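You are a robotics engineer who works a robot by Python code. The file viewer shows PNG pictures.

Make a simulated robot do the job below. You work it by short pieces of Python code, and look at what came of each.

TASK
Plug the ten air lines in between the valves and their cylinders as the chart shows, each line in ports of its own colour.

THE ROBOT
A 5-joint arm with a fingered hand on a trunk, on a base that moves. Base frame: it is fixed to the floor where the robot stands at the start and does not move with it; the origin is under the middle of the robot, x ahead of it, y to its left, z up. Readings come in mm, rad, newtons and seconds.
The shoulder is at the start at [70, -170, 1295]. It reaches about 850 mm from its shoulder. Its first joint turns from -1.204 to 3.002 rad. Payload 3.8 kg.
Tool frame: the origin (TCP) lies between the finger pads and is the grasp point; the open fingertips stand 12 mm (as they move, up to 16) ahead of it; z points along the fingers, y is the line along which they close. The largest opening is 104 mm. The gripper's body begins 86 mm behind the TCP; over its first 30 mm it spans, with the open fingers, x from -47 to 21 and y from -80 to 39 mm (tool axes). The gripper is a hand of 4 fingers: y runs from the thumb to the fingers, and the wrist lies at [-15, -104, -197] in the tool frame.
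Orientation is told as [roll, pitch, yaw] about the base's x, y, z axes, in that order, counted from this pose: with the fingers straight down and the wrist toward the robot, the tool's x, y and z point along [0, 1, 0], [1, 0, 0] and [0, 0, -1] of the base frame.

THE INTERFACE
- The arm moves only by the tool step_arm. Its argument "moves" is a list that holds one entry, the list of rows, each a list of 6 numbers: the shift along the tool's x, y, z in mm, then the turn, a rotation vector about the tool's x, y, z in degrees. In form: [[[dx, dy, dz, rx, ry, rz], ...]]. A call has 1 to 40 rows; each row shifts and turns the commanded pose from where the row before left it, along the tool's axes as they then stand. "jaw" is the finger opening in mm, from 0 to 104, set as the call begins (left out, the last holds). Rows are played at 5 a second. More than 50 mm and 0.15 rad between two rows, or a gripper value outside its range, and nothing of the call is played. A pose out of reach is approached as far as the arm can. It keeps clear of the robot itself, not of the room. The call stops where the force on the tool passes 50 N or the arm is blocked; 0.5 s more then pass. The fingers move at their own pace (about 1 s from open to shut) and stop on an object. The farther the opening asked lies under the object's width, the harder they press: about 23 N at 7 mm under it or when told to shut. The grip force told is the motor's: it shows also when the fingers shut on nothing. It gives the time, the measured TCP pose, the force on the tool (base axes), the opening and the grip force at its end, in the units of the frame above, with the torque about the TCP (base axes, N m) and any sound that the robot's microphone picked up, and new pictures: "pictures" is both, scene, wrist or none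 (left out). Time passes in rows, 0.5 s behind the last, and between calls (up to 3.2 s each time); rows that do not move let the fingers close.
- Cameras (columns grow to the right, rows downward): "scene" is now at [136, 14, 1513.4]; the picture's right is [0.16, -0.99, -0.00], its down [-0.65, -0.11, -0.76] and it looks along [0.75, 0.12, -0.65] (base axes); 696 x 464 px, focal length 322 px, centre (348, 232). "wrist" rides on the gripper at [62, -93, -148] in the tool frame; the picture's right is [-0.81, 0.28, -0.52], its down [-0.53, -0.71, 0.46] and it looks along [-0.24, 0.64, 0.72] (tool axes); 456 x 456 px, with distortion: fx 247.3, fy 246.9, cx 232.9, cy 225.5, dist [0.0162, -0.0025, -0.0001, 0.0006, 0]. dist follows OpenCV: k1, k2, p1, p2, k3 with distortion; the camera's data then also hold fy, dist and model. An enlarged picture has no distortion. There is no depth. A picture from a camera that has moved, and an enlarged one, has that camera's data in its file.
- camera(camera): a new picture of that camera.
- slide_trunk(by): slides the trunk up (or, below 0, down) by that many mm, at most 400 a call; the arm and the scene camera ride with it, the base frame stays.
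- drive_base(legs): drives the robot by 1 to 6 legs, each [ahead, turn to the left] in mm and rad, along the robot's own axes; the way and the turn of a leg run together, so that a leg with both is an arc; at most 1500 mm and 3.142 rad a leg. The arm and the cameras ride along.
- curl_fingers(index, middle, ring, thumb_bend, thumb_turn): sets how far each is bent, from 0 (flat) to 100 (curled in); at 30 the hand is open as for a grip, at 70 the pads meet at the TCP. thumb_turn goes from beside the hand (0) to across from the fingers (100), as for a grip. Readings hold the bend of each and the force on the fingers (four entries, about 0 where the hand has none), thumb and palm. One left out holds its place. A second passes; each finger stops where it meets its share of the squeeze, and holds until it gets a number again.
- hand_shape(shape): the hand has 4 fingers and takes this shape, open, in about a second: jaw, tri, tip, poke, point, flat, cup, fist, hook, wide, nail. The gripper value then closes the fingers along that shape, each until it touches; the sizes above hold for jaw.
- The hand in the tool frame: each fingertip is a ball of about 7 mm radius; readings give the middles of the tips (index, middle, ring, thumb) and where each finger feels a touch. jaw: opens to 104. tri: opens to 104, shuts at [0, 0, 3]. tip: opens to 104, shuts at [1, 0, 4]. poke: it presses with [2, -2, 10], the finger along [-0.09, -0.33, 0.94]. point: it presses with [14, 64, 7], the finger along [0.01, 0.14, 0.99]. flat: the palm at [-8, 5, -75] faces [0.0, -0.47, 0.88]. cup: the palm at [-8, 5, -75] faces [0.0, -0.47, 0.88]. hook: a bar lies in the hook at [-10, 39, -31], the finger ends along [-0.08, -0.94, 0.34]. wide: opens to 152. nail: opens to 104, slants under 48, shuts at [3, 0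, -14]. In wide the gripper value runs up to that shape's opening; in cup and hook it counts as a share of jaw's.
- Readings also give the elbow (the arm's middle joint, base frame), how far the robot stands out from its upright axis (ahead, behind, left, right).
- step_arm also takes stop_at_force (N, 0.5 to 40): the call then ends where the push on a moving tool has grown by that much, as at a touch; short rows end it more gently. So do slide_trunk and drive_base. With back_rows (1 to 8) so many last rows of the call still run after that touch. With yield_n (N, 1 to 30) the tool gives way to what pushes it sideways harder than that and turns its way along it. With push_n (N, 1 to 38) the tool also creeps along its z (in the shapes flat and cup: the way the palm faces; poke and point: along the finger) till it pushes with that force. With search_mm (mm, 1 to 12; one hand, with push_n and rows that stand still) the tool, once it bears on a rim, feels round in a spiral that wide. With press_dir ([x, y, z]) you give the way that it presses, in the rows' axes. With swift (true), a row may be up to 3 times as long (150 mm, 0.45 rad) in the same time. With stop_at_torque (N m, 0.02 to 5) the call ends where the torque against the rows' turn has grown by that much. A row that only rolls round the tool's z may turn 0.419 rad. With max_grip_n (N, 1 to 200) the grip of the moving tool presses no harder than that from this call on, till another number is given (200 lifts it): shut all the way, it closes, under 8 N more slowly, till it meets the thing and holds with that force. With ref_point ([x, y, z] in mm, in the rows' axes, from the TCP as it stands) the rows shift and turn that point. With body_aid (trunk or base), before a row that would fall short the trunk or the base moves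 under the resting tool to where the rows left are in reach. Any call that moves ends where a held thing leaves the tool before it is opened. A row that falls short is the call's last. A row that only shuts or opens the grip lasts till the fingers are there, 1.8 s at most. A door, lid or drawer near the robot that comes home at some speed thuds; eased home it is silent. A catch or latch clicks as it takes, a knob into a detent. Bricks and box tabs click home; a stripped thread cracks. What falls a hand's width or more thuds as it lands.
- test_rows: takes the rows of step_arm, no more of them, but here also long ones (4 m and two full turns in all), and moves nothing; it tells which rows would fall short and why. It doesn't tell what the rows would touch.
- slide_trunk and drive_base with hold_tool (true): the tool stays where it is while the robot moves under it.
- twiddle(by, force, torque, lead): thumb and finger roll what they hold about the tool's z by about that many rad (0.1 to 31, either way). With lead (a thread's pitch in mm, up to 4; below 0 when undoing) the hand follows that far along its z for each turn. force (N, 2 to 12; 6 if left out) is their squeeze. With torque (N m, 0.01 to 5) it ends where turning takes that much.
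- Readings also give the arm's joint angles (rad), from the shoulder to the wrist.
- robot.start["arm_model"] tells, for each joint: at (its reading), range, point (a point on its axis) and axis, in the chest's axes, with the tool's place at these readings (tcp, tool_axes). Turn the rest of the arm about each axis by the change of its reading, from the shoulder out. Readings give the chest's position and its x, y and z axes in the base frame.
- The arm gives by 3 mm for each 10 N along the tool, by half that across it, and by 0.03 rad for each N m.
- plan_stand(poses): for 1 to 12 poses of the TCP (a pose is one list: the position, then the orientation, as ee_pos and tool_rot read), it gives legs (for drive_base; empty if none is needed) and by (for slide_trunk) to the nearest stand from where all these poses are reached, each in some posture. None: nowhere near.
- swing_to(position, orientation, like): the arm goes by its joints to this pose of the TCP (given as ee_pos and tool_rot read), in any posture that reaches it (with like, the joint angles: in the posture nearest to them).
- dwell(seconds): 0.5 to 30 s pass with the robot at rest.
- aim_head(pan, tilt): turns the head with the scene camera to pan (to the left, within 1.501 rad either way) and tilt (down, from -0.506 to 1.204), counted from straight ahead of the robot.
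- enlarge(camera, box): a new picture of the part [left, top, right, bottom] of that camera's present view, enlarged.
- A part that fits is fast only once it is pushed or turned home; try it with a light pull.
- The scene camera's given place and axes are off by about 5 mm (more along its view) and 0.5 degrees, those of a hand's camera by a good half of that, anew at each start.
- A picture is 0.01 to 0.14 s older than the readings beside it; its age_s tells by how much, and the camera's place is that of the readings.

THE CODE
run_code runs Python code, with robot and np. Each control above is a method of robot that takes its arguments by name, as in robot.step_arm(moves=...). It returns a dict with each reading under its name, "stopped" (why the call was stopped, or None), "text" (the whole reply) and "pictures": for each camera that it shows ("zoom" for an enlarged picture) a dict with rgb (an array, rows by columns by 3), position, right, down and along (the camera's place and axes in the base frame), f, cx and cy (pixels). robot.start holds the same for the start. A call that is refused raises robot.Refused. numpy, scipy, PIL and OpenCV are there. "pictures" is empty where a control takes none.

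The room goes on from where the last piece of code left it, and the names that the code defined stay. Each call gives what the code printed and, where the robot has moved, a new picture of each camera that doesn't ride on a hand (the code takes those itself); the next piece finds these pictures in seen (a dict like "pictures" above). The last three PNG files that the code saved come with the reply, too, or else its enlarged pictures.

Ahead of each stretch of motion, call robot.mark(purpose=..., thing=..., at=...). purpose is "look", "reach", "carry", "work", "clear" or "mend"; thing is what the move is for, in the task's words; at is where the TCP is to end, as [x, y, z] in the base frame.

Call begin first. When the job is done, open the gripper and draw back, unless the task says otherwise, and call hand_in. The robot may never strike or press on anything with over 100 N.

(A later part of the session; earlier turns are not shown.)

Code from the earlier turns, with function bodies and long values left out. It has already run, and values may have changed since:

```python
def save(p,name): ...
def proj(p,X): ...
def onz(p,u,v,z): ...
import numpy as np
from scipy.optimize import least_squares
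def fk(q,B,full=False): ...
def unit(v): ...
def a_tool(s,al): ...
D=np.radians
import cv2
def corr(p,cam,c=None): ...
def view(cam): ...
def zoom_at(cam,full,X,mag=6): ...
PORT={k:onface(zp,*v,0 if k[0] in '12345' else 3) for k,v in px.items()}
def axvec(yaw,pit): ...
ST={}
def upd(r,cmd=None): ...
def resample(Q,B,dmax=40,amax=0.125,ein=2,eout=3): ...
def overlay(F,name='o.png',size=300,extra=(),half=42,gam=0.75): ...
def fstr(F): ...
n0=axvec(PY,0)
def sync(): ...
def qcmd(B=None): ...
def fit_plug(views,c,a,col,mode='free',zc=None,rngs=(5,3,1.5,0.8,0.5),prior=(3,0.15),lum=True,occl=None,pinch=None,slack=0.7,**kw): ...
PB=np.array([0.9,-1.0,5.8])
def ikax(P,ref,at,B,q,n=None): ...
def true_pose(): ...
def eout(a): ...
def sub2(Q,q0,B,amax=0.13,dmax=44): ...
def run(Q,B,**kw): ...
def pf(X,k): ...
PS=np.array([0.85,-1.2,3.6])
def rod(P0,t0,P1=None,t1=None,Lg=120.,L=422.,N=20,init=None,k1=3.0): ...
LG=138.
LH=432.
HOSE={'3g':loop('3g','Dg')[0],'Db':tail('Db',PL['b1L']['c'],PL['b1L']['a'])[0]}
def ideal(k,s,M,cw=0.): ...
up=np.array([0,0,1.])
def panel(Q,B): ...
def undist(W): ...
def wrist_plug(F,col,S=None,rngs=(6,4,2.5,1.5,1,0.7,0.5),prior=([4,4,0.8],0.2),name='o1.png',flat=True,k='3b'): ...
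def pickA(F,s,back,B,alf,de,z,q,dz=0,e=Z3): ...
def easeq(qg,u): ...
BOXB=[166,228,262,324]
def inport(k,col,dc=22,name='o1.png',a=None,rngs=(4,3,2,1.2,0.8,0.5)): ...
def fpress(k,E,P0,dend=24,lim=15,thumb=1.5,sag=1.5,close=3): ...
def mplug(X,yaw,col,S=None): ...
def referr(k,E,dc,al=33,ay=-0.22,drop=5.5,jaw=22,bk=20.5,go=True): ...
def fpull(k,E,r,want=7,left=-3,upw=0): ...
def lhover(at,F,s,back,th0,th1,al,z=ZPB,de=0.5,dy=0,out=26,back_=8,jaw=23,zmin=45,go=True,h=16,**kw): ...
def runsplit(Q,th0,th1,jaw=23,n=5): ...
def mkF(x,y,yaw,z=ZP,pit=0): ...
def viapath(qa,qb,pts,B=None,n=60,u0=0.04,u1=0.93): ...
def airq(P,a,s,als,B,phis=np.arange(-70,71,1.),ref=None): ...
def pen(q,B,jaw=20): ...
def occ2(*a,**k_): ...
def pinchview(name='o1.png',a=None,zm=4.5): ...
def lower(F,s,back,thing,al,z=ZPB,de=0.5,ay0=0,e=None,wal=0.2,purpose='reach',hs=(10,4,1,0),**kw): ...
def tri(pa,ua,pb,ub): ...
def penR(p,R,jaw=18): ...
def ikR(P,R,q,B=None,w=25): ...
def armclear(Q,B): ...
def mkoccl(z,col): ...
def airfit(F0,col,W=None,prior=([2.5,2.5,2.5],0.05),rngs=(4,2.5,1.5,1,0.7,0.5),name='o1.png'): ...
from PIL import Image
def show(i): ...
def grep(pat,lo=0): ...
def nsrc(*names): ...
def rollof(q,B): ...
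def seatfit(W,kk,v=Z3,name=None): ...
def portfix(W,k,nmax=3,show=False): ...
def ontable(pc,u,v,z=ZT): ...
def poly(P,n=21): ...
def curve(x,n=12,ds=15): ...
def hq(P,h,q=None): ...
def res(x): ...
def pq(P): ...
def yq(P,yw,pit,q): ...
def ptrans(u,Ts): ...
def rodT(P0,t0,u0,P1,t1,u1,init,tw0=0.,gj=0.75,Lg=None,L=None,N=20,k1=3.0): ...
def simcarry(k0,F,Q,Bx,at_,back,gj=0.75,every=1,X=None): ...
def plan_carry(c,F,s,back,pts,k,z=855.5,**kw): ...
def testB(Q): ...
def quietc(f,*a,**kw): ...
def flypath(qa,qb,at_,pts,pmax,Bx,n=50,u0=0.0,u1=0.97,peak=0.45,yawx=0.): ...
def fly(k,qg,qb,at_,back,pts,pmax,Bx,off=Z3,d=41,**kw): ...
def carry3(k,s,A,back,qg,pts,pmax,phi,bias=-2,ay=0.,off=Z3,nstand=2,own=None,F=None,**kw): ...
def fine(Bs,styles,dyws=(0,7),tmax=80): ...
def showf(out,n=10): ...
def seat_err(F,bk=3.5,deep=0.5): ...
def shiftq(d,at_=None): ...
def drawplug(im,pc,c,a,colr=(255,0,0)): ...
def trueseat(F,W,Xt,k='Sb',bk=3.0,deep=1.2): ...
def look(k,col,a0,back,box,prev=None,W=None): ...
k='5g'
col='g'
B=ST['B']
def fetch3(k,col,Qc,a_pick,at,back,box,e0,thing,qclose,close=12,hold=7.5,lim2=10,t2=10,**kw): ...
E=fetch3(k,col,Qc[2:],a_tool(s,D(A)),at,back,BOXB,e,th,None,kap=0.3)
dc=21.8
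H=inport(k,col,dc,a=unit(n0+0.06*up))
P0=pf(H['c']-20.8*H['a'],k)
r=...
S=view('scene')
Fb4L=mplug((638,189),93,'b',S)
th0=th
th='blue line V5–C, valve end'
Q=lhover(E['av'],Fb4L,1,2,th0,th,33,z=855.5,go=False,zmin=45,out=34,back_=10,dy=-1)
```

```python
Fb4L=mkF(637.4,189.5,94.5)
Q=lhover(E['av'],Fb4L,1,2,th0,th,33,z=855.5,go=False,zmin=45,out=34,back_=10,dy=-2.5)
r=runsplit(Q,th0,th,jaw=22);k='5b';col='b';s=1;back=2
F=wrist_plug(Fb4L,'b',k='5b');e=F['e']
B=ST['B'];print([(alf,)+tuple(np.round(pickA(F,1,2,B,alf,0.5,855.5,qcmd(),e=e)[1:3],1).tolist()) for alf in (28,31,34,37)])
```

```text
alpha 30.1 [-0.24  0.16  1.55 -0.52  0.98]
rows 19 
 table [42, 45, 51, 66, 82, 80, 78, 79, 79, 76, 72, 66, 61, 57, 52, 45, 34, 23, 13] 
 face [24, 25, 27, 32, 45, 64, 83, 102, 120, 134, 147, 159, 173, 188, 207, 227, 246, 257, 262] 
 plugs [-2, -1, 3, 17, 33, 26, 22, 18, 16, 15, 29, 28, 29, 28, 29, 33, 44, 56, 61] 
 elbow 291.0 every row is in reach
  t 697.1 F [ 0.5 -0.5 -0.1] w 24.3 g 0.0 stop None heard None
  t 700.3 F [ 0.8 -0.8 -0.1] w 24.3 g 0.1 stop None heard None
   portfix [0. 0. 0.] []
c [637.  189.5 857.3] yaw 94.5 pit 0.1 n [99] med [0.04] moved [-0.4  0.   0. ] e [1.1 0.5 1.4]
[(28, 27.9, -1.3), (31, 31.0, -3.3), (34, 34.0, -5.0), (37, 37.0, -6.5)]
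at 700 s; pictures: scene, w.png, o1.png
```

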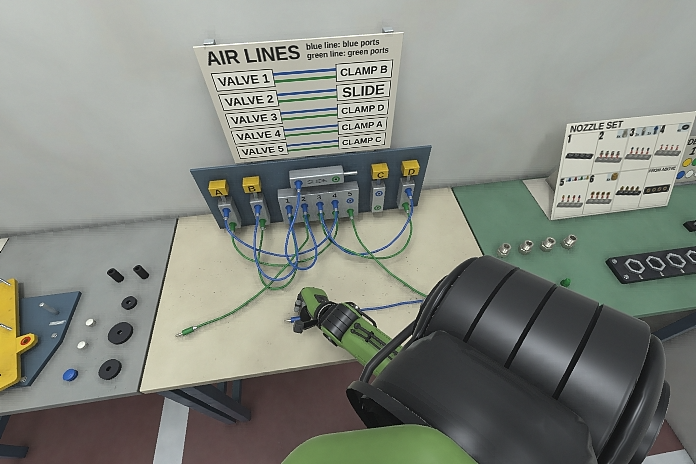

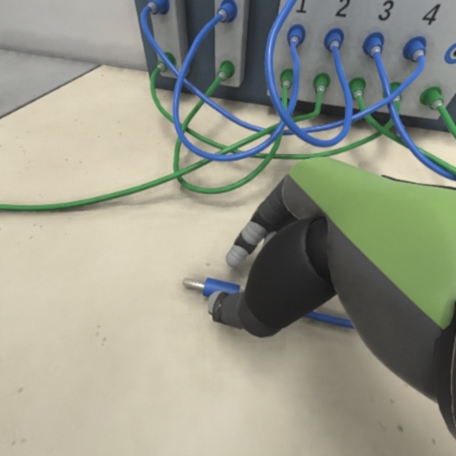

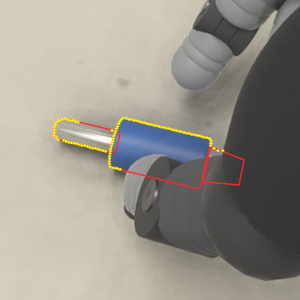

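```python
qg,A=lower(F,s,back,th,31,z=854.7,e=np.array([0.9,1.5,0.4]),de=0.5,ay0=-3,wal=1,jaw=19)
F2=wrist_plug(F,'b',k='5b',rngs=(3,2,1.5,1,0.7,0.5));sd=np.cross([0,0,1],F2['a']);dd=((ST['p']+ST['R']@PB-F2['c'])@np.c_[F2['a'],sd,up]);print(dd.round(1))
e=np.array([-0.6,1.9,-1.8]);back=float(np.clip(-dd[0],0,3))
Qc,at=carry3(k,s,A,back,qg,[(672,140,900),(745,70,945),(835,28,968)],15,23,bias=-2,ay=-0.08,off=-e,u1=1.0,peak=0.45)
print([pen(q,B,12) for q in Qc[2:]])
P,M=rod(PORT[k]-36*n0,-n0,np.array([660,-330,857.]),None,LG,LH);print(ideal(k,1,M),(M*1000).round(1))
```

```text
t 701.6 F [-0.2 -0.6  5. ] w 18.6 g 0.0 stop None heard None
tip centres above table [9.  9.4] F [-0.2 -0.6  5. ] [2.3, 0.0, 0.0, 0.0, 2.6, 0.0]
alpha 31.0 flat 31 ay -3.3 tips (along, side) [(-4.4, -15.5), (-3.6, 15.1)] touch [[-5.6, 15.7, 11.1], None, None, [-5.0, -18.2, 10.8]] [0.9, 14.4, 3.4] [0.3, -16.2, 2.7]
   portfix [0. 0. 0.] []
c [636.6 189.5 857.2] yaw 94.7 pit 0.1 n [115] med [0.06] moved [-0.3 -0.  -0.1] e [1.1 1.2 2.9]
[-2.3 -0.5 -0. ]
phi 21.0 rows 15 
 table [4, 19, 31, 40, 51, 64, 77, 89, 98, 104, 105, 103, 98, 95, 93] 
 panel [264, 259, 247, 234, 221, 206, 189, 171, 152, 130, 104, 78, 54, 40, 33] 
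 hand [64, 59, 53, 53, 56, 57, 61, 48, 39, 44, 46, 34, 26, 26, 24] 
 plug [101, 99, 85, 65, 43, 33, 40, 52, 42, 42, 35, 33, 33, 35, 35] 
 max dq [0.14 0.07 0.19 0.13 0.19] margin 0.56 every row is in reach
(0,0) m 0.61/0.66 miss 0.0 panel 5 ob (19, 42) | (10,0) m 0.41/0.46 miss 0.0 panel 6 ob (20, 38) | (-10,0) m 0.66/0.47 miss 0.0 panel 5 ob (19, 44) | (0,6) m 0.67/0.72 miss 0.0 panel 7 ob (18, 40) | (0,-6) m 0.56/0.61 miss 0.0 panel 4 ob (19, 41)
[{}, {}, {}, {}, {}, {}, {}, {}, {}, {}, {}, {}, {}, {}, {}]
(np.float64(18.0), np.float64(46.1)) [  0.9 -14.1  43.9]
at 702 s; pictures: scene, w.png, o1.png
```

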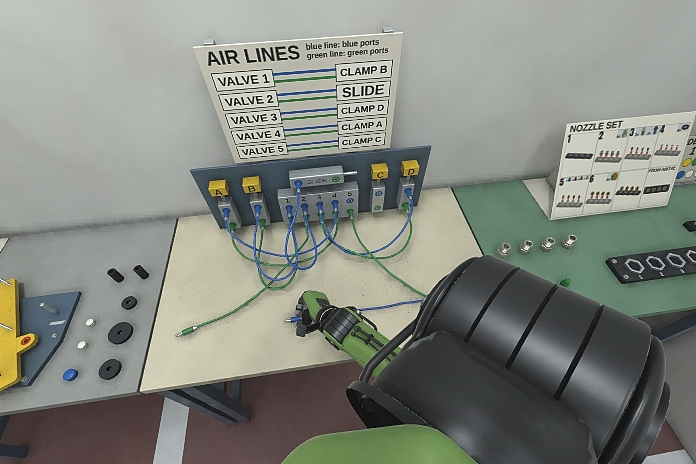

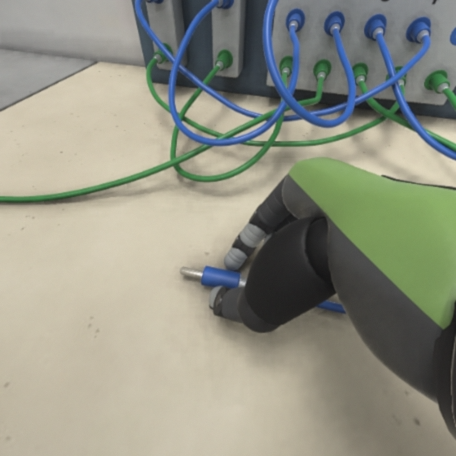

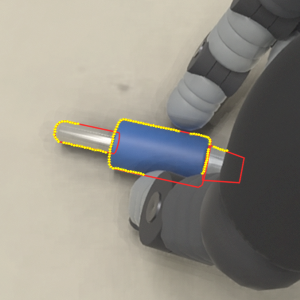

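```python
E=fetch3(k,col,Qc[2:],a_tool(s,D(A)),at,back,BOXB,e,th,easeq(qg,-1.3),kap=0.3)
save(view('wrist'),'w.png')
```

```text
t 702.3 F [ 0.8 -0.7  6.2] w 7.9 g 10.6 stop None heard None
    [5.3, 0.1, 0.0, 0.0, 3.0, 0.1] [2.0, 12.6, 4.5] [1.4, -14.4, 2.2]
  t 705.8 F [ 0.6 -0.7 -0.3] w 9.7 g 3.1 stop None heard None
    [0.0, 0.0, 0.1, 0.0, 0.0, 0.0] [1.8, 10.2, 3.0] [2.2, -11.3, 3.4]
  look n 5/7 ports 2 sh 0.0 tip depth -8.9 off [-4.1  3.1] dir -8.6 0.8 | alpha 24.9 out 0.2 along 2.5 y 0.1 ay 3
no fit
at 706 s; pictures: scene, o1.png, w.png
```

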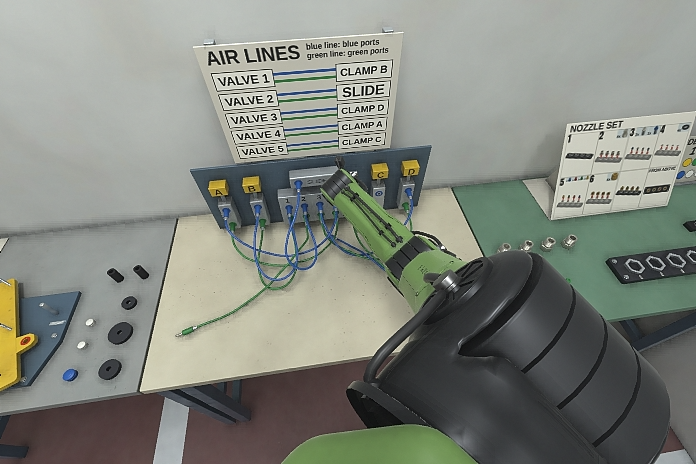

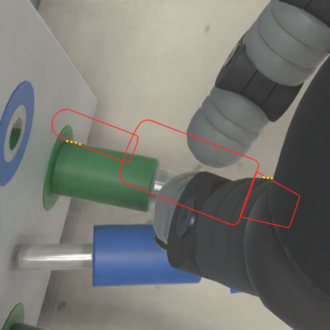

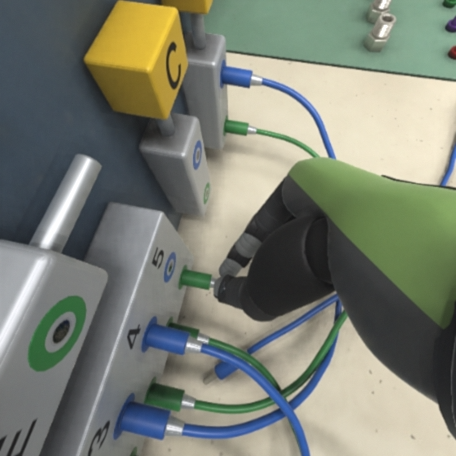

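```python
upd(ST['r']);sync();B=ST['B'];W=true_pose();U=undist(W);pU=corr(U,'wrist');v,n=portfix(W,k,show=True);S=view('scene')
c0=onz(pU,340,552,864);tip=onz(pU,308,570,853.5);a0=unit(tip-c0);print(c0.round(),tip.round(),np.linalg.norm(tip-c0))
z=zoom_at('wrist',W,c0,4);z['position']=np.array(z['position'])-v
Fp=fit_plug([('wrist',z)],c0,a0,'b',rngs=(4,2.5,1.5,1,0.7,0.5),prior=(5,0.3));print(fstr(Fp),'tip',(Fp['c']+31*Fp['a']).round(1));overlay(Fp,'o1.png',400)
im=U['rgb'].copy()
for kk,P in HOSE.items():
    for u in proj(pU,P): cv2.circle(im,(int(u[0]),int(u[1])),2,(255,0,0) if kk[1]=='g' else (255,160,0),-1)
Image.fromarray(im).resize((1026,1026)).save('o2.png');save(zoom_at('scene',S,np.array([830,0,890.]),4),'w.png')
```

```text
sync: meas-cmd [0.  0.8 0.2] [-3.  2.  2.]
   portfix [0.  0.5 0.4] [('5b', [0.1, 0.5, -0.0]), ('Sg', [0.2, 0.6, 0.2])]
[898.  86. 864.] [915. 103. 854.] 26.844405249020184
c [898.4  84.6 858.3] yaw 53.3 pit -44.2 n [60] med [0.1] tip [911.7 102.4 836.7]
at 706 s; pictures: scene, o1.png, o2.png, w.png
```

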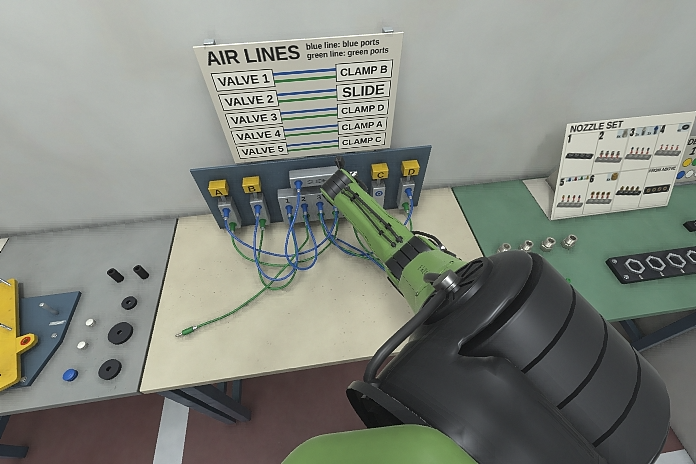

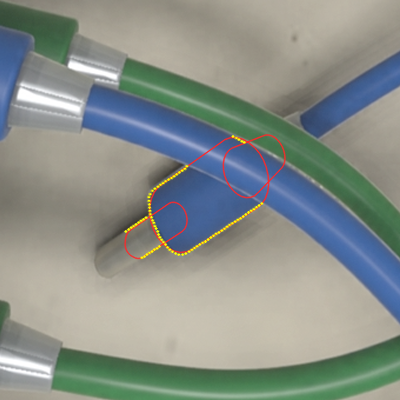

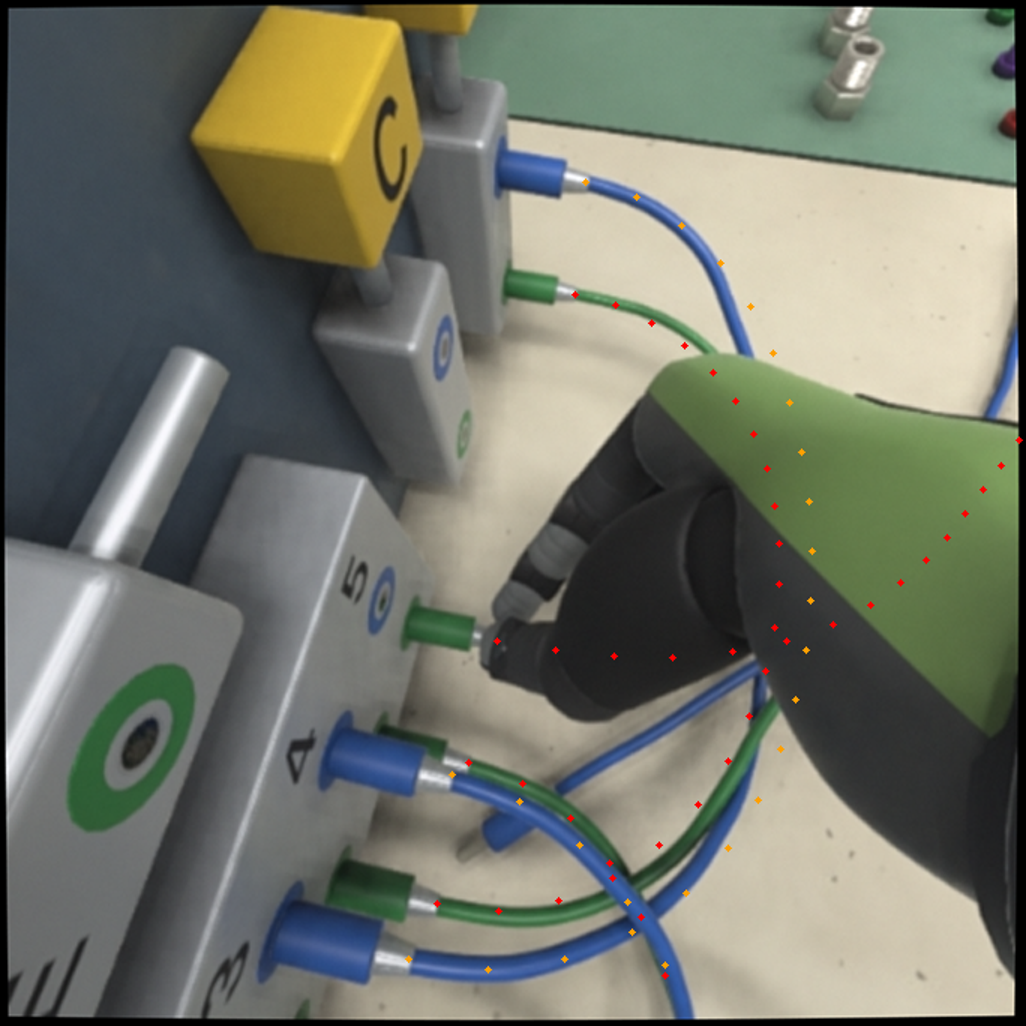

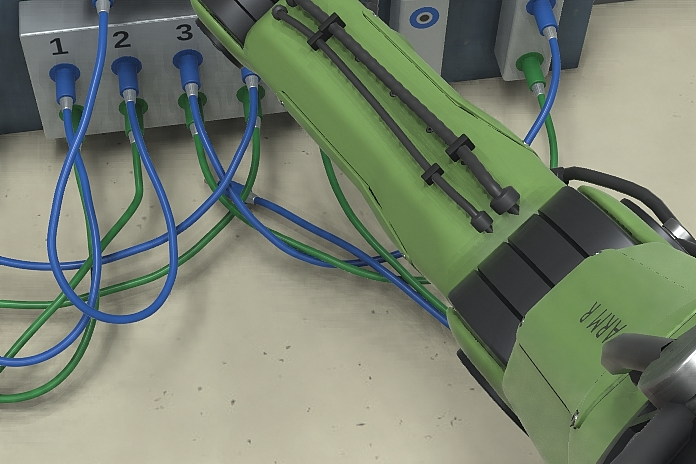

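```python
zS=zoom_at('scene',S,np.array([830,0,890.]),4);pS=corr(zS,'scene');pW=dict(pU);pW['position']=np.array(pU['position'])-v
# scene offset from seated plugs' ferrule ends
ref={'3g':(198,140),'3b':(195,117),'2b':(133,122),'2g':(135,143),'1b':(66,110),'4g':(256,135)}
du=np.mean([np.array(u)-proj(pS,PORT[kk]-36*n0) for kk,u in ref.items()],0);print('scene offset px',du.round(1))
wp={'3g':[(500,917),(560,912),(620,895),(670,855),(720,795),(760,735),(778,705)],'3b':[(490,965),(565,955),(635,925),(685,890),(725,835),(750,780),(760,720),(760,685)],'4g':[(523,782),(575,815),(610,850),(635,890)],'4b':[(520,803),(580,848),(628,900),(660,950),(682,1010)],'5g':[],'xb':[(556,792),(600,765),(650,735),(700,702),(755,668)]}
sp={'3g':[(207,170),(235,207),(275,237),(320,257),(370,273),(425,281)],'3b':[(205,150),(228,193),(262,232),(300,257),(340,264),(375,261),(400,256)],'4g':[(256,165),(245,198),(215,232),(175,262),(120,288)],'4b':[(250,135),(235,175),(205,208),(170,233),(120,255)],'5g':[(325,152),(332,180),(352,215),(380,247),(410,277),(440,305)],'xb':[(256,200),(300,220),(345,243),(385,268),(410,293),(445,322)]}
def refit(P0,views,free0=False,nb=5,w=0.12):
    u=np.linspace(0,1,len(P0));Bf=np.array([np.sin(np.pi*u)*np.sin(np.pi*(j+1)*u) for j in range(nb)]+([1-u] if free0 else [])).T
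    def f(x):
        P=poly(P0+Bf@x.reshape(-1,3),300);o=[x*w*np.repeat(np.r_[np.arange(1,nb+1),[1]*free0],3)]
        for pc_,uu,wt in views:
            if len(uu): o.append(np.linalg.norm(proj(pc_,P)[None]-np.array(uu,float)[:,None],axis=2).min(1)*wt)
        return np.concatenate(o)
    sol=least_squares(f,np.zeros(Bf.shape[1]*3),diff_step=None,x_scale=5.0);return P0+Bf@sol.x.reshape(-1,3),np.abs(sol.fun[Bf.shape[1]*3:]).max()
xe,dd=tri(pW,np.array((556,792))/1.5,pS,np.array((256,200))-du);print('ferrule end',xe.round(1),dd)
H0=dict(HOSE);H0['xb']=poly([xe,(850,35,876),(812,-8,882),(765,-65,868),(710,-160,855),(672,-250,854),(660,-300,857)]);NEW={}
for kk in wp:
    NEW[kk],er=refit(H0[kk],[(pW,np.array(wp[kk]).reshape(-1,2)/1.5,1.0),(pS,np.array(sp[kk])-du,0.7)]);print(kk,round(er,1),NEW[kk][:10].round().astype(int).tolist())
```

```text
scene offset px [1.4 8.4]
ferrule end [883.4  65.7 875.9] 0.9557250067715707
3g 2.3 [[917, 108, 907], [896, 105, 907], [876, 98, 907], [858, 88, 907], [843, 74, 906], [831, 56, 903], [819, 36, 899], [809, 15, 896], [800, -7, 892], [794, -28, 890]]
3b 3.8 [[917, 108, 954], [896, 105, 951], [875, 98, 944], [856, 89, 933], [840, 77, 922], [826, 63, 911], [817, 46, 902], [812, 27, 894], [811, 5, 890], [812, -18, 887]]
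4g 1.4 [[920, 62, 907], [898, 63, 907], [878, 68, 905], [860, 77, 902], [845, 90, 899], [833, 107, 895], [823, 127, 891], [815, 147, 887], [808, 168, 884], [802, 188, 882]]
4b 1.4 [[920, 62, 954], [898, 63, 952], [877, 70, 948], [859, 81, 942], [844, 95, 935], [833, 112, 928], [826, 131, 920], [821, 152, 912], [818, 174, 904], [816, 197, 896]]
5g 1.9 [[922, 16, 907], [899, 13, 906], [875, 9, 905], [853, 2, 906], [831, -8, 907], [811, -19, 907], [792, -33, 904], [775, -48, 898], [759, -65, 891], [744, -82, 884]]
xb 3.8 [[883, 66, 876], [868, 51, 877], [853, 35, 881], [839, 19, 888], [824, 3, 895], [808, -13, 898], [791, -27, 896], [775, -42, 891], [761, -58, 884], [748, -76, 878]]
at 706 s; pictures: 1965_zoom.png
```

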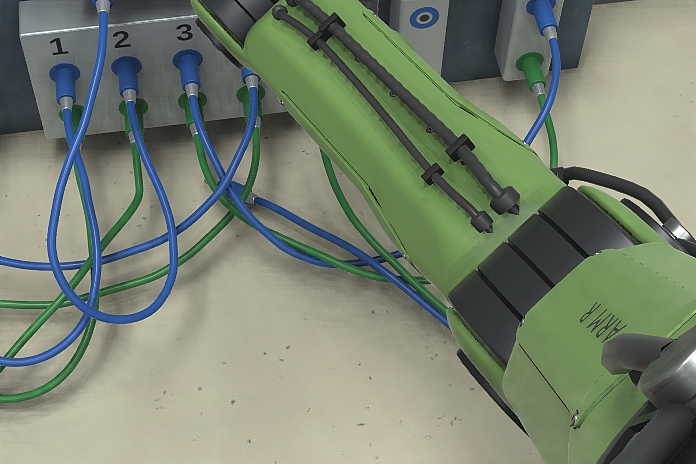

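```python
for kk in ('3g','3b','4g','4b','5g'): HOSE[kk]=NEW[kk]
XB=poly([(883.4,65.7,875.9),(868,50.5,882),(853,35,888),(839,19,893),(824,3,896),(808,-13,897),(791,-27,895),(775,-42,890)],140)
print('hose pinch')
for s_ in (45,57,70):
    P=XB[s_-23];a_=unit(XB[s_-26]-XB[s_-20])
    for al in (15,30,45):
        for al_,ph,q in airq(P,a_,1,(al,),B,phis=np.arange(-50,51,2.)): print(s_,P.round(),al,ph,q.round(2),pen(q,B,13),panel([q],B).round())
print('body grip in the pocket')
for P,yw,pt in (((862,42,872),46,-22),((862,42,895),46,0),((860,40,905),44,12)):
    for al_,ph,q in airq(np.array(P,float),axvec(D(yw),D(pt)),1,(25,33,42),B,phis=np.arange(-50,51,2.)): print(P,pt,al_,ph,q.round(2),pen(q,B,20))
```

```text
hose pinch
45 [866.  49. 883.] 30 14.0 [ 0.34  0.45  0.91 -1.03  1.58] {'3g': 1, '4g': 7, '3b': 2, '5g': -6} [55.]
45 [866.  49. 883.] 45 14.0 [ 0.17  0.47  1.04 -0.81  1.82] {'3g': 0, '4g': 10, '3b': 1, '5g': -9} [62.]
57 [857.  40. 886.] 15 18.0 [ 0.52  0.44  0.68 -1.17  1.35] {'3g': 3, '3b': 7, '5g': -7} [48.]
57 [857.  40. 886.] 30 12.0 [ 0.26  0.46  1.02 -1.04  1.58] {'3g': 0, '3b': 4, '5g': -8} [64.]
57 [857.  40. 886.] 45 14.0 [ 0.11  0.49  1.12 -0.81  1.82] {'3g': -1, '3b': 3, '5g': -9} [71.]
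70 [848.  29. 890.] 15 14.0 [ 0.38  0.46  0.9  -1.2   1.35] {'3g': 1, '3b': 7, '5g': -7} [60.]
70 [848.  29. 890.] 30 10.0 [ 0.17  0.48  1.13 -1.02  1.59] {'3g': 0, '3b': 5, '5g': -7} [73.]
70 [848.  29. 890.] 45 12.0 [ 0.03  0.51  1.2  -0.76  1.82] {'3g': -1, '3b': 3, '5g': -9} [80.]
body grip in the pocket
(862, 42, 872) -22 25 18.0 [ 0.55  0.43  0.57 -1.06  1.42] {'3g': 0, '4g': 10, '3b': 3, '4b': 9, '5g': -9}
(862, 42, 872) -22 33 16.0 [ 0.38  0.44  0.82 -1.03  1.54] {'3g': -2, '3b': 0, '5g': -8}
(862, 42, 872) -22 42 14.0 [ 0.26  0.45  0.95 -0.92  1.68] {'3g': -4, '3b': 0, '5g': -9}
(862, 42, 895) 0 25 10.0 [ 0.14  0.49  1.13 -0.88  1.71] {'3g': 2, '3b': 5, '5g': -6}
(862, 42, 895) 0 33 12.0 [ 0.08  0.5   1.15 -0.73  1.84] {'3g': 2, '3b': 5, '5g': -10}
(862, 42, 895) 0 42 14.0 [ 0.03  0.51  1.13 -0.56  1.98] {'3g': 2, '3b': 5, '5g': -10}
(860, 40, 905) 12 25 12.0 [ 0.02  0.52  1.21 -0.68  1.91] {'3g': 6, '3b': 9, '5g': -5}
(860, 40, 905) 12 33 16.0 [-0.02  0.53  1.17 -0.51  2.04] {'3g': 7, '3b': 10, '5g': -10}
(860, 40, 905) 12 42 20.0 [-0.04  0.53  1.1  -0.31  2.18] {'3g': 7, '3b': 9, '5g': -11}
at 706 s; pictures: none, as the robot has not moved
```

```python
res_=[]
for s_ in (40,48,57):
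    P=XB[s_-23];a_=unit(XB[s_-26]-XB[s_-20]);pt=np.arcsin(a_[2])
    for yw in (35,46,56,66,76):
        for al in (10,20,30,42):
            for al_,ph,q in airq(P,axvec(D(yw),pt),1,(al,),B,phis=np.arange(-50,51,3.),ref=PS-1.5*eout(a_tool(1,D(al)))):
                pn=pen(q,B,12);res_.append((min(list(pn.values())+[12]),s_,yw,al,ph,pn,q))
res_.sort(key=lambda x:-x[0])
for x in res_[:10]: print(x[:6],x[6].round(2),panel([x[6]],B).round())
```

```text
(-1, 57, 76, 10, 13.0, {'3g': 1, '3b': 5, '4b': 2, '5g': -1}) [ 0.43  0.44  0.8  -1.04  0.85] [40.]
(-2, 40, 76, 20, 7.0, {'3g': 0, '4g': 3, '3b': 1, '4b': -1, '5g': -2, 'pl': 8}) [ 0.33  0.45  0.89 -0.83  0.96] [37.]
(-3, 40, 56, 20, 16.0, {'3g': 1, '4g': 2, '3b': 2, '4b': 2, '5g': -3, 'pl': 10}) [ 0.49  0.43  0.68 -1.    1.25] [36.]
(-3, 40, 66, 20, 10.0, {'3g': 0, '4g': 6, '3b': 1, '4b': 4, '5g': -3}) [ 0.41  0.44  0.79 -0.94  1.1 ] [35.]
(-3, 57, 66, 10, 16.0, {'3g': 2, '3b': 7, '4b': 8, '5g': -3}) [ 0.53  0.44  0.64 -1.08  0.97] [38.]
(-3, 57, 76, 20, 4.0, {'3g': -1, '3b': 3, '5g': -3}) [ 0.22  0.47  1.04 -0.86  1.01] [51.]
(-4, 40, 46, 20, 19.0, {'3g': 2, '4g': 0, '3b': 2, '4b': -1, '5g': -4, 'pl': 10}) [ 0.56  0.43  0.57 -1.04  1.4 ] [40.]
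(-4, 48, 76, 20, 4.0, {'3g': 0, '4g': 9, '3b': 2, '4b': 6, '5g': -4}) [ 0.28  0.46  0.96 -0.85  0.98] [43.]
(-5, 40, 76, 30, -2.0, {'3g': -2, '4g': 6, '3b': 0, '4b': 9, '5g': -5}) [ 0.19  0.47  0.99 -0.59  1.09] [42.]
(-5, 48, 66, 20, 10.0, {'3g': 0, '3b': 2, '5g': -5}) [ 0.36  0.45  0.87 -0.96  1.12] [42.]
at 706 s; pictures: none, as the robot has not moved
```

```python
P40=XB[17];pt=np.arcsin(unit(XB[14]-XB[20])[2]);ah=axvec(D(62),pt);ath=a_tool(1,D(20));e=np.array([0.3,1.6,0.0])
al_,ph,qh=airq(P40,ah,1,(20,),B,ref=PS)[0];Rh=fk(qh,B)[1];dn=Rh@eout(ath);print(P40.round(1),ph,dn.round(2))
def hq(P,h): return ikax(P-e-h*dn,PS,ath,B,qh,ah)
q1=hq(P40,20);q0=qcmd()
Q=sub2(resample(viapath(q0,q1,[(893,24,958),(874,45,938)],u0=0.05,u1=0.8),B,amax=0.145,dmax=25,ein=2,eout=2),q0,B,amax=0.148,dmax=49)
print(len(Q),[pen(q,B,13) for q in Q],panel(Q,B).round(),testB(Q))
```

```text
[870.3  52.8 881.1] 12.0 [-0.29 -0.15 -0.94]
12 [{}, {}, {}, {}, {}, {}, {'4b': 9}, {'4b': 8}, {'4b': 7}, {'4b': 7}, {'4g': 2, '3b': 10, '4b': 3}, {'3g': 9, '4g': 0, '3b': 7, '4b': 2, '5g': 11, 'pl': 11}] [39. 45. 52. 55. 54. 51. 49. 45. 40. 34. 31. 30.] every row is in reach
at 706 s; pictures: scene
```

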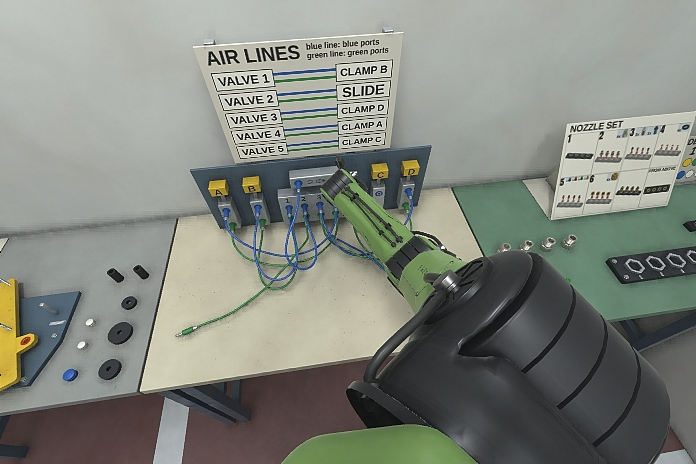

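```python
dn=unit(np.array([0.08,0.08,-1.0]));q1=hq(P40,20)
Q=sub2(resample(viapath(q0,q1,[(888,22,958),(866,42,938)],u0=0.05,u1=0.8),B,amax=0.145,dmax=25,ein=2,eout=2),q0,B,amax=0.148,dmax=49)
print(len(Q),[pen(q,B,13) for q in Q[-4:]],testB(Q));W0,pW0=W,pW
robot.mark(purpose='mend',thing='fallen blue plug of line V5–C: reach for its hose',at=fk(q1,B)[0].round().tolist());r=run(Q,B,jaw=13)
if r['stopped'] and 'left the tool' in r['stopped']: sync();r=run(sub2(Q,qcmd(),B,amax=0.148,dmax=49),B,jaw=13)
W=true_pose();U=undist(W);pU=corr(U,'wrist');v,n=portfix(W,k,show=True);pW=dict(pU);pW['position']=np.array(pU['position'])-v;im=U['rgb'].copy()
for kk,P in list(HOSE.items())+[('xb',XB[::10])]:
    for u in proj(pW,P): cv2.circle(im,(int(u[0]),int(u[1])),1,(255,0,0) if kk[1]=='g' else (255,160,0),-1)
Image.fromarray(im).resize((1026,1026)).save('o2.png');pinchview('o1.png',ath,3.5);print((ST['p']+ST['R']@PS-v).round(1))
```

```text
12 [{}, {}, {'3g': 9, '4g': 10, '3b': 10, '4b': 11}, {'3g': 7, '4g': 8, '3b': 8, '4b': 10, '5g': 11}] every row is in reach
  t 709.2 F [ 0.   0.2 -0.2] w 10.8 g 0.1 stop None heard None
   portfix [-0.2  0.2  0.8] [('5b', [0.3, -0.0, 0.4]), ('Cb', [-0.1, -0.4, 0.7])]
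[868.   52.1 901.4]
at 709 s; pictures: scene, o2.png, o1.png
```

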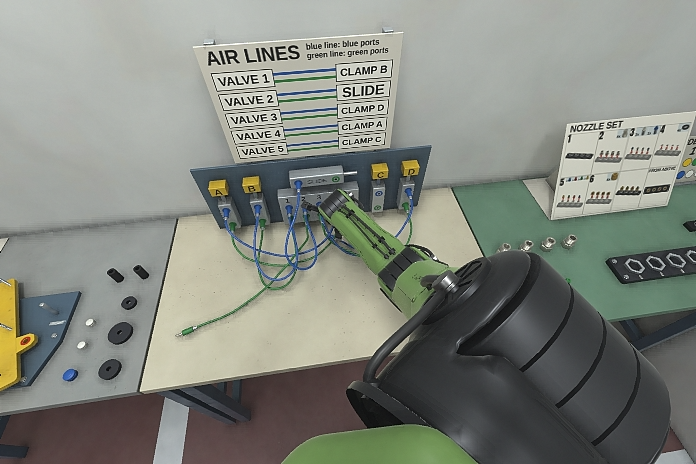

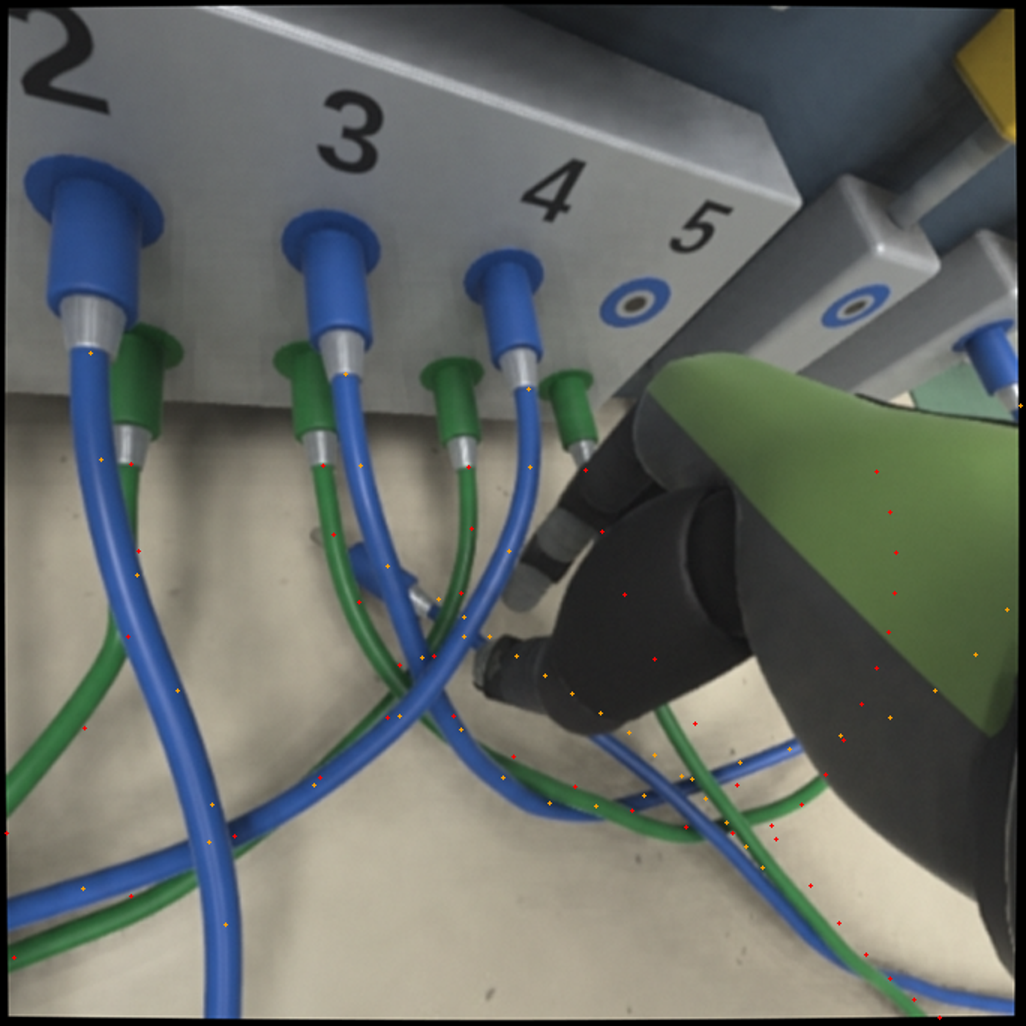

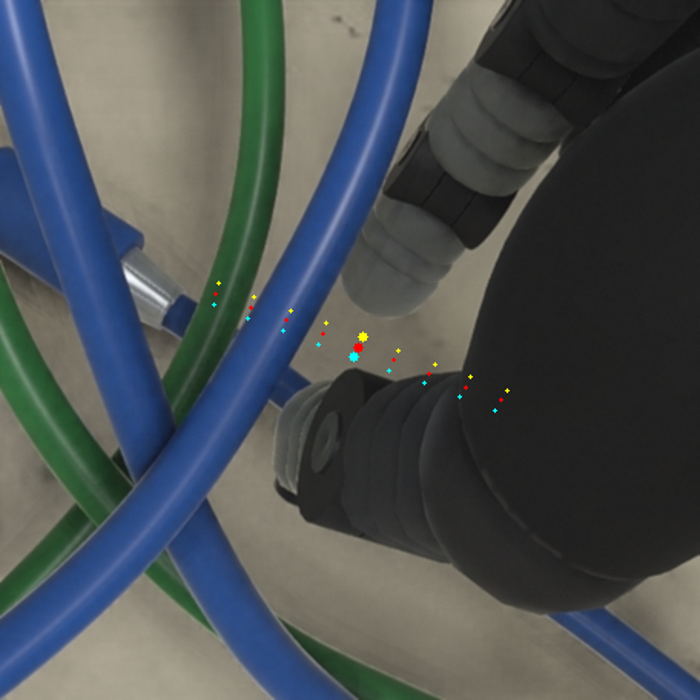

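```python
import time
nsrc('tri','pinchview','hq')
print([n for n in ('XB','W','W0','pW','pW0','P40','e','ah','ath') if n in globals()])
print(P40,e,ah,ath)
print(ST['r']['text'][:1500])
```

```text
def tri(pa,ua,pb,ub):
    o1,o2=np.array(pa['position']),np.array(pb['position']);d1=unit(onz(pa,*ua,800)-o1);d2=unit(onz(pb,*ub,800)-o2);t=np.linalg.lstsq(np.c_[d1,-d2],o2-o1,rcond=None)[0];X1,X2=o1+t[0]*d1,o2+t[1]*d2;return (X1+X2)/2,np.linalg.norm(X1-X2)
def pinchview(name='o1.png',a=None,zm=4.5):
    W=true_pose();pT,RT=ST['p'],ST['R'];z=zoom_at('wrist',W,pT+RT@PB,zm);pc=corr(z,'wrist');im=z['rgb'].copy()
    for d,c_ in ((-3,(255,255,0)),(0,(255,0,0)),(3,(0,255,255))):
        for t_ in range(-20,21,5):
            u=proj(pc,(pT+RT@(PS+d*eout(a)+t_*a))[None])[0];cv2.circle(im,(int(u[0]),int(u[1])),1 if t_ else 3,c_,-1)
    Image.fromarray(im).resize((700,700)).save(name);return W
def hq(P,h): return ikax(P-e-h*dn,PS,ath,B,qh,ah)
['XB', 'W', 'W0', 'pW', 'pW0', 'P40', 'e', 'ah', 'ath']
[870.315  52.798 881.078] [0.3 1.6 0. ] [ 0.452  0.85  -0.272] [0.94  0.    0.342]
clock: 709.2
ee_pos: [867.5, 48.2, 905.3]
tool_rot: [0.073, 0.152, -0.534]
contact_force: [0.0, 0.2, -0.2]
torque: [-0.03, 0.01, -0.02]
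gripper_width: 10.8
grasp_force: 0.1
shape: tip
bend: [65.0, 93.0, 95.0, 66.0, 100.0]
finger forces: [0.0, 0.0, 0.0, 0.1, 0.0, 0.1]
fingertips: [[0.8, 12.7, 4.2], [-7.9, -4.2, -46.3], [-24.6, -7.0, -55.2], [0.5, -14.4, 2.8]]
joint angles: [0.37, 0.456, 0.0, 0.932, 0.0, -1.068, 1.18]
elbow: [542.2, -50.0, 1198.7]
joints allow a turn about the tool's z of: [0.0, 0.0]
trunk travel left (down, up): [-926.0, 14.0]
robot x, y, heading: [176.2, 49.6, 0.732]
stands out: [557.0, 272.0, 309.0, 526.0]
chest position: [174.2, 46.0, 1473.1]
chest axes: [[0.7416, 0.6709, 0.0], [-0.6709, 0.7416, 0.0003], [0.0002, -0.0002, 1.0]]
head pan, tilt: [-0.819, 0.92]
at 709 s; pictures: none, as the robot has not moved
```

```python
W=pinchview('o1.png',ath,3.0)
nsrc('true_pose','corr','zoom_at','ikax','onz','proj')
r=robot.camera(camera='scene');Image.fromarray(r['pictures']['scene']['rgb']).resize((1392,928),Image.LANCZOS).save('o2.png')
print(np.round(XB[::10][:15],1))
```

```text
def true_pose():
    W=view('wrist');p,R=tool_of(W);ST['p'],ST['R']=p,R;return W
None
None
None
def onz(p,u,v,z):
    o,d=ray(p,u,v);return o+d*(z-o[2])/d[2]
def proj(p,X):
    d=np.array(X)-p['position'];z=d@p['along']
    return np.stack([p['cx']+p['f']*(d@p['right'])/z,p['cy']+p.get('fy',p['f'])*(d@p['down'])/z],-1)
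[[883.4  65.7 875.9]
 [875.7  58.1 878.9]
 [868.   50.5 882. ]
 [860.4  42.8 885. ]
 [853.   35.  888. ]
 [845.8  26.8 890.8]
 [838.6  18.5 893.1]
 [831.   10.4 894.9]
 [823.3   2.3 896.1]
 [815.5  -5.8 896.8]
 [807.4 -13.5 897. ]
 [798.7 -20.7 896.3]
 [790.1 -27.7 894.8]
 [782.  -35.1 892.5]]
at 709 s; pictures: o1.png, o2.png
```

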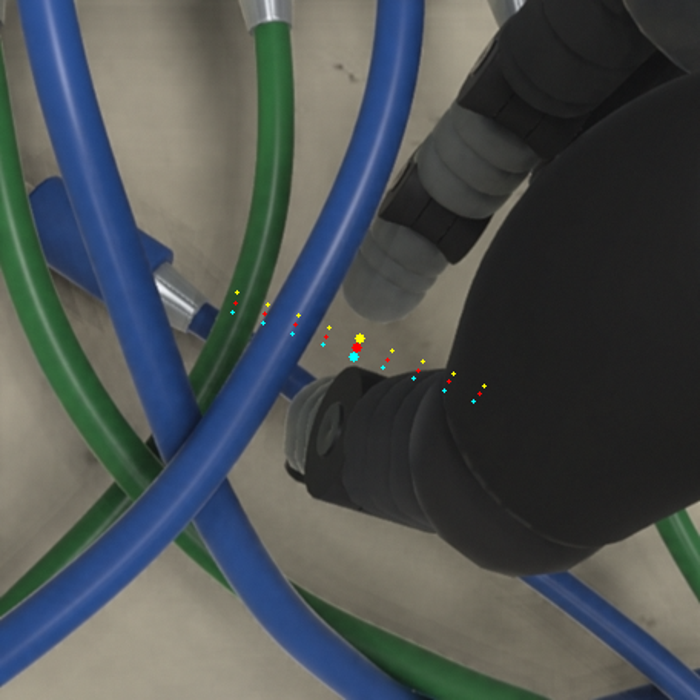

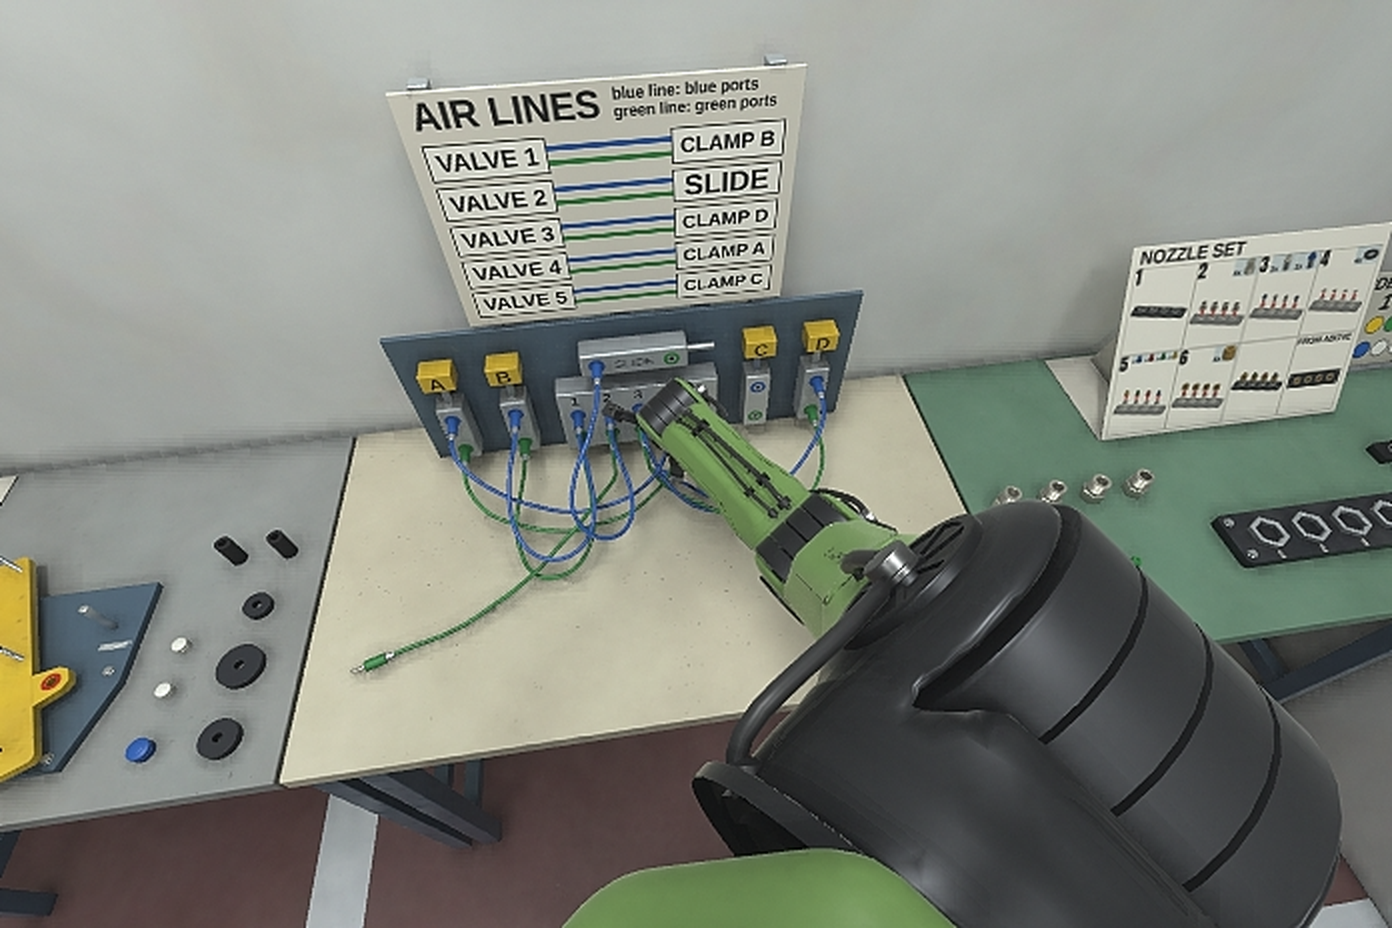

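```python
def _ov(p,X,box,name,sc=4):
    im=cv2.resize(p['rgb'],None,fx=sc,fy=sc,interpolation=cv2.INTER_CUBIC)
    for u in proj(p,X): cv2.circle(im,(int((u[0]+0.5)*sc),int((u[1]+0.5)*sc)),3,(255,0,0),-1)
    l,t,r_,b=[v*sc for v in box];Image.fromarray(im[t:b,l:r_]).save(name)
print(proj(pW0,XB[[0,40,100]]),proj(pW,XB[[0,40,100]]))
_ov(pW0,XB[::5],(310,380,560,600),'o1.png');_ov(pW,XB[::5],(230,340,500,580),'o2.png')
```

```text
[[370.408 528.81 ]
 [431.48  492.733]
 [521.358 433.678]] [[292.796 399.035]
 [363.044 450.067]
 [470.224 532.504]]
at 709 s; pictures: o1.png, o2.png
```

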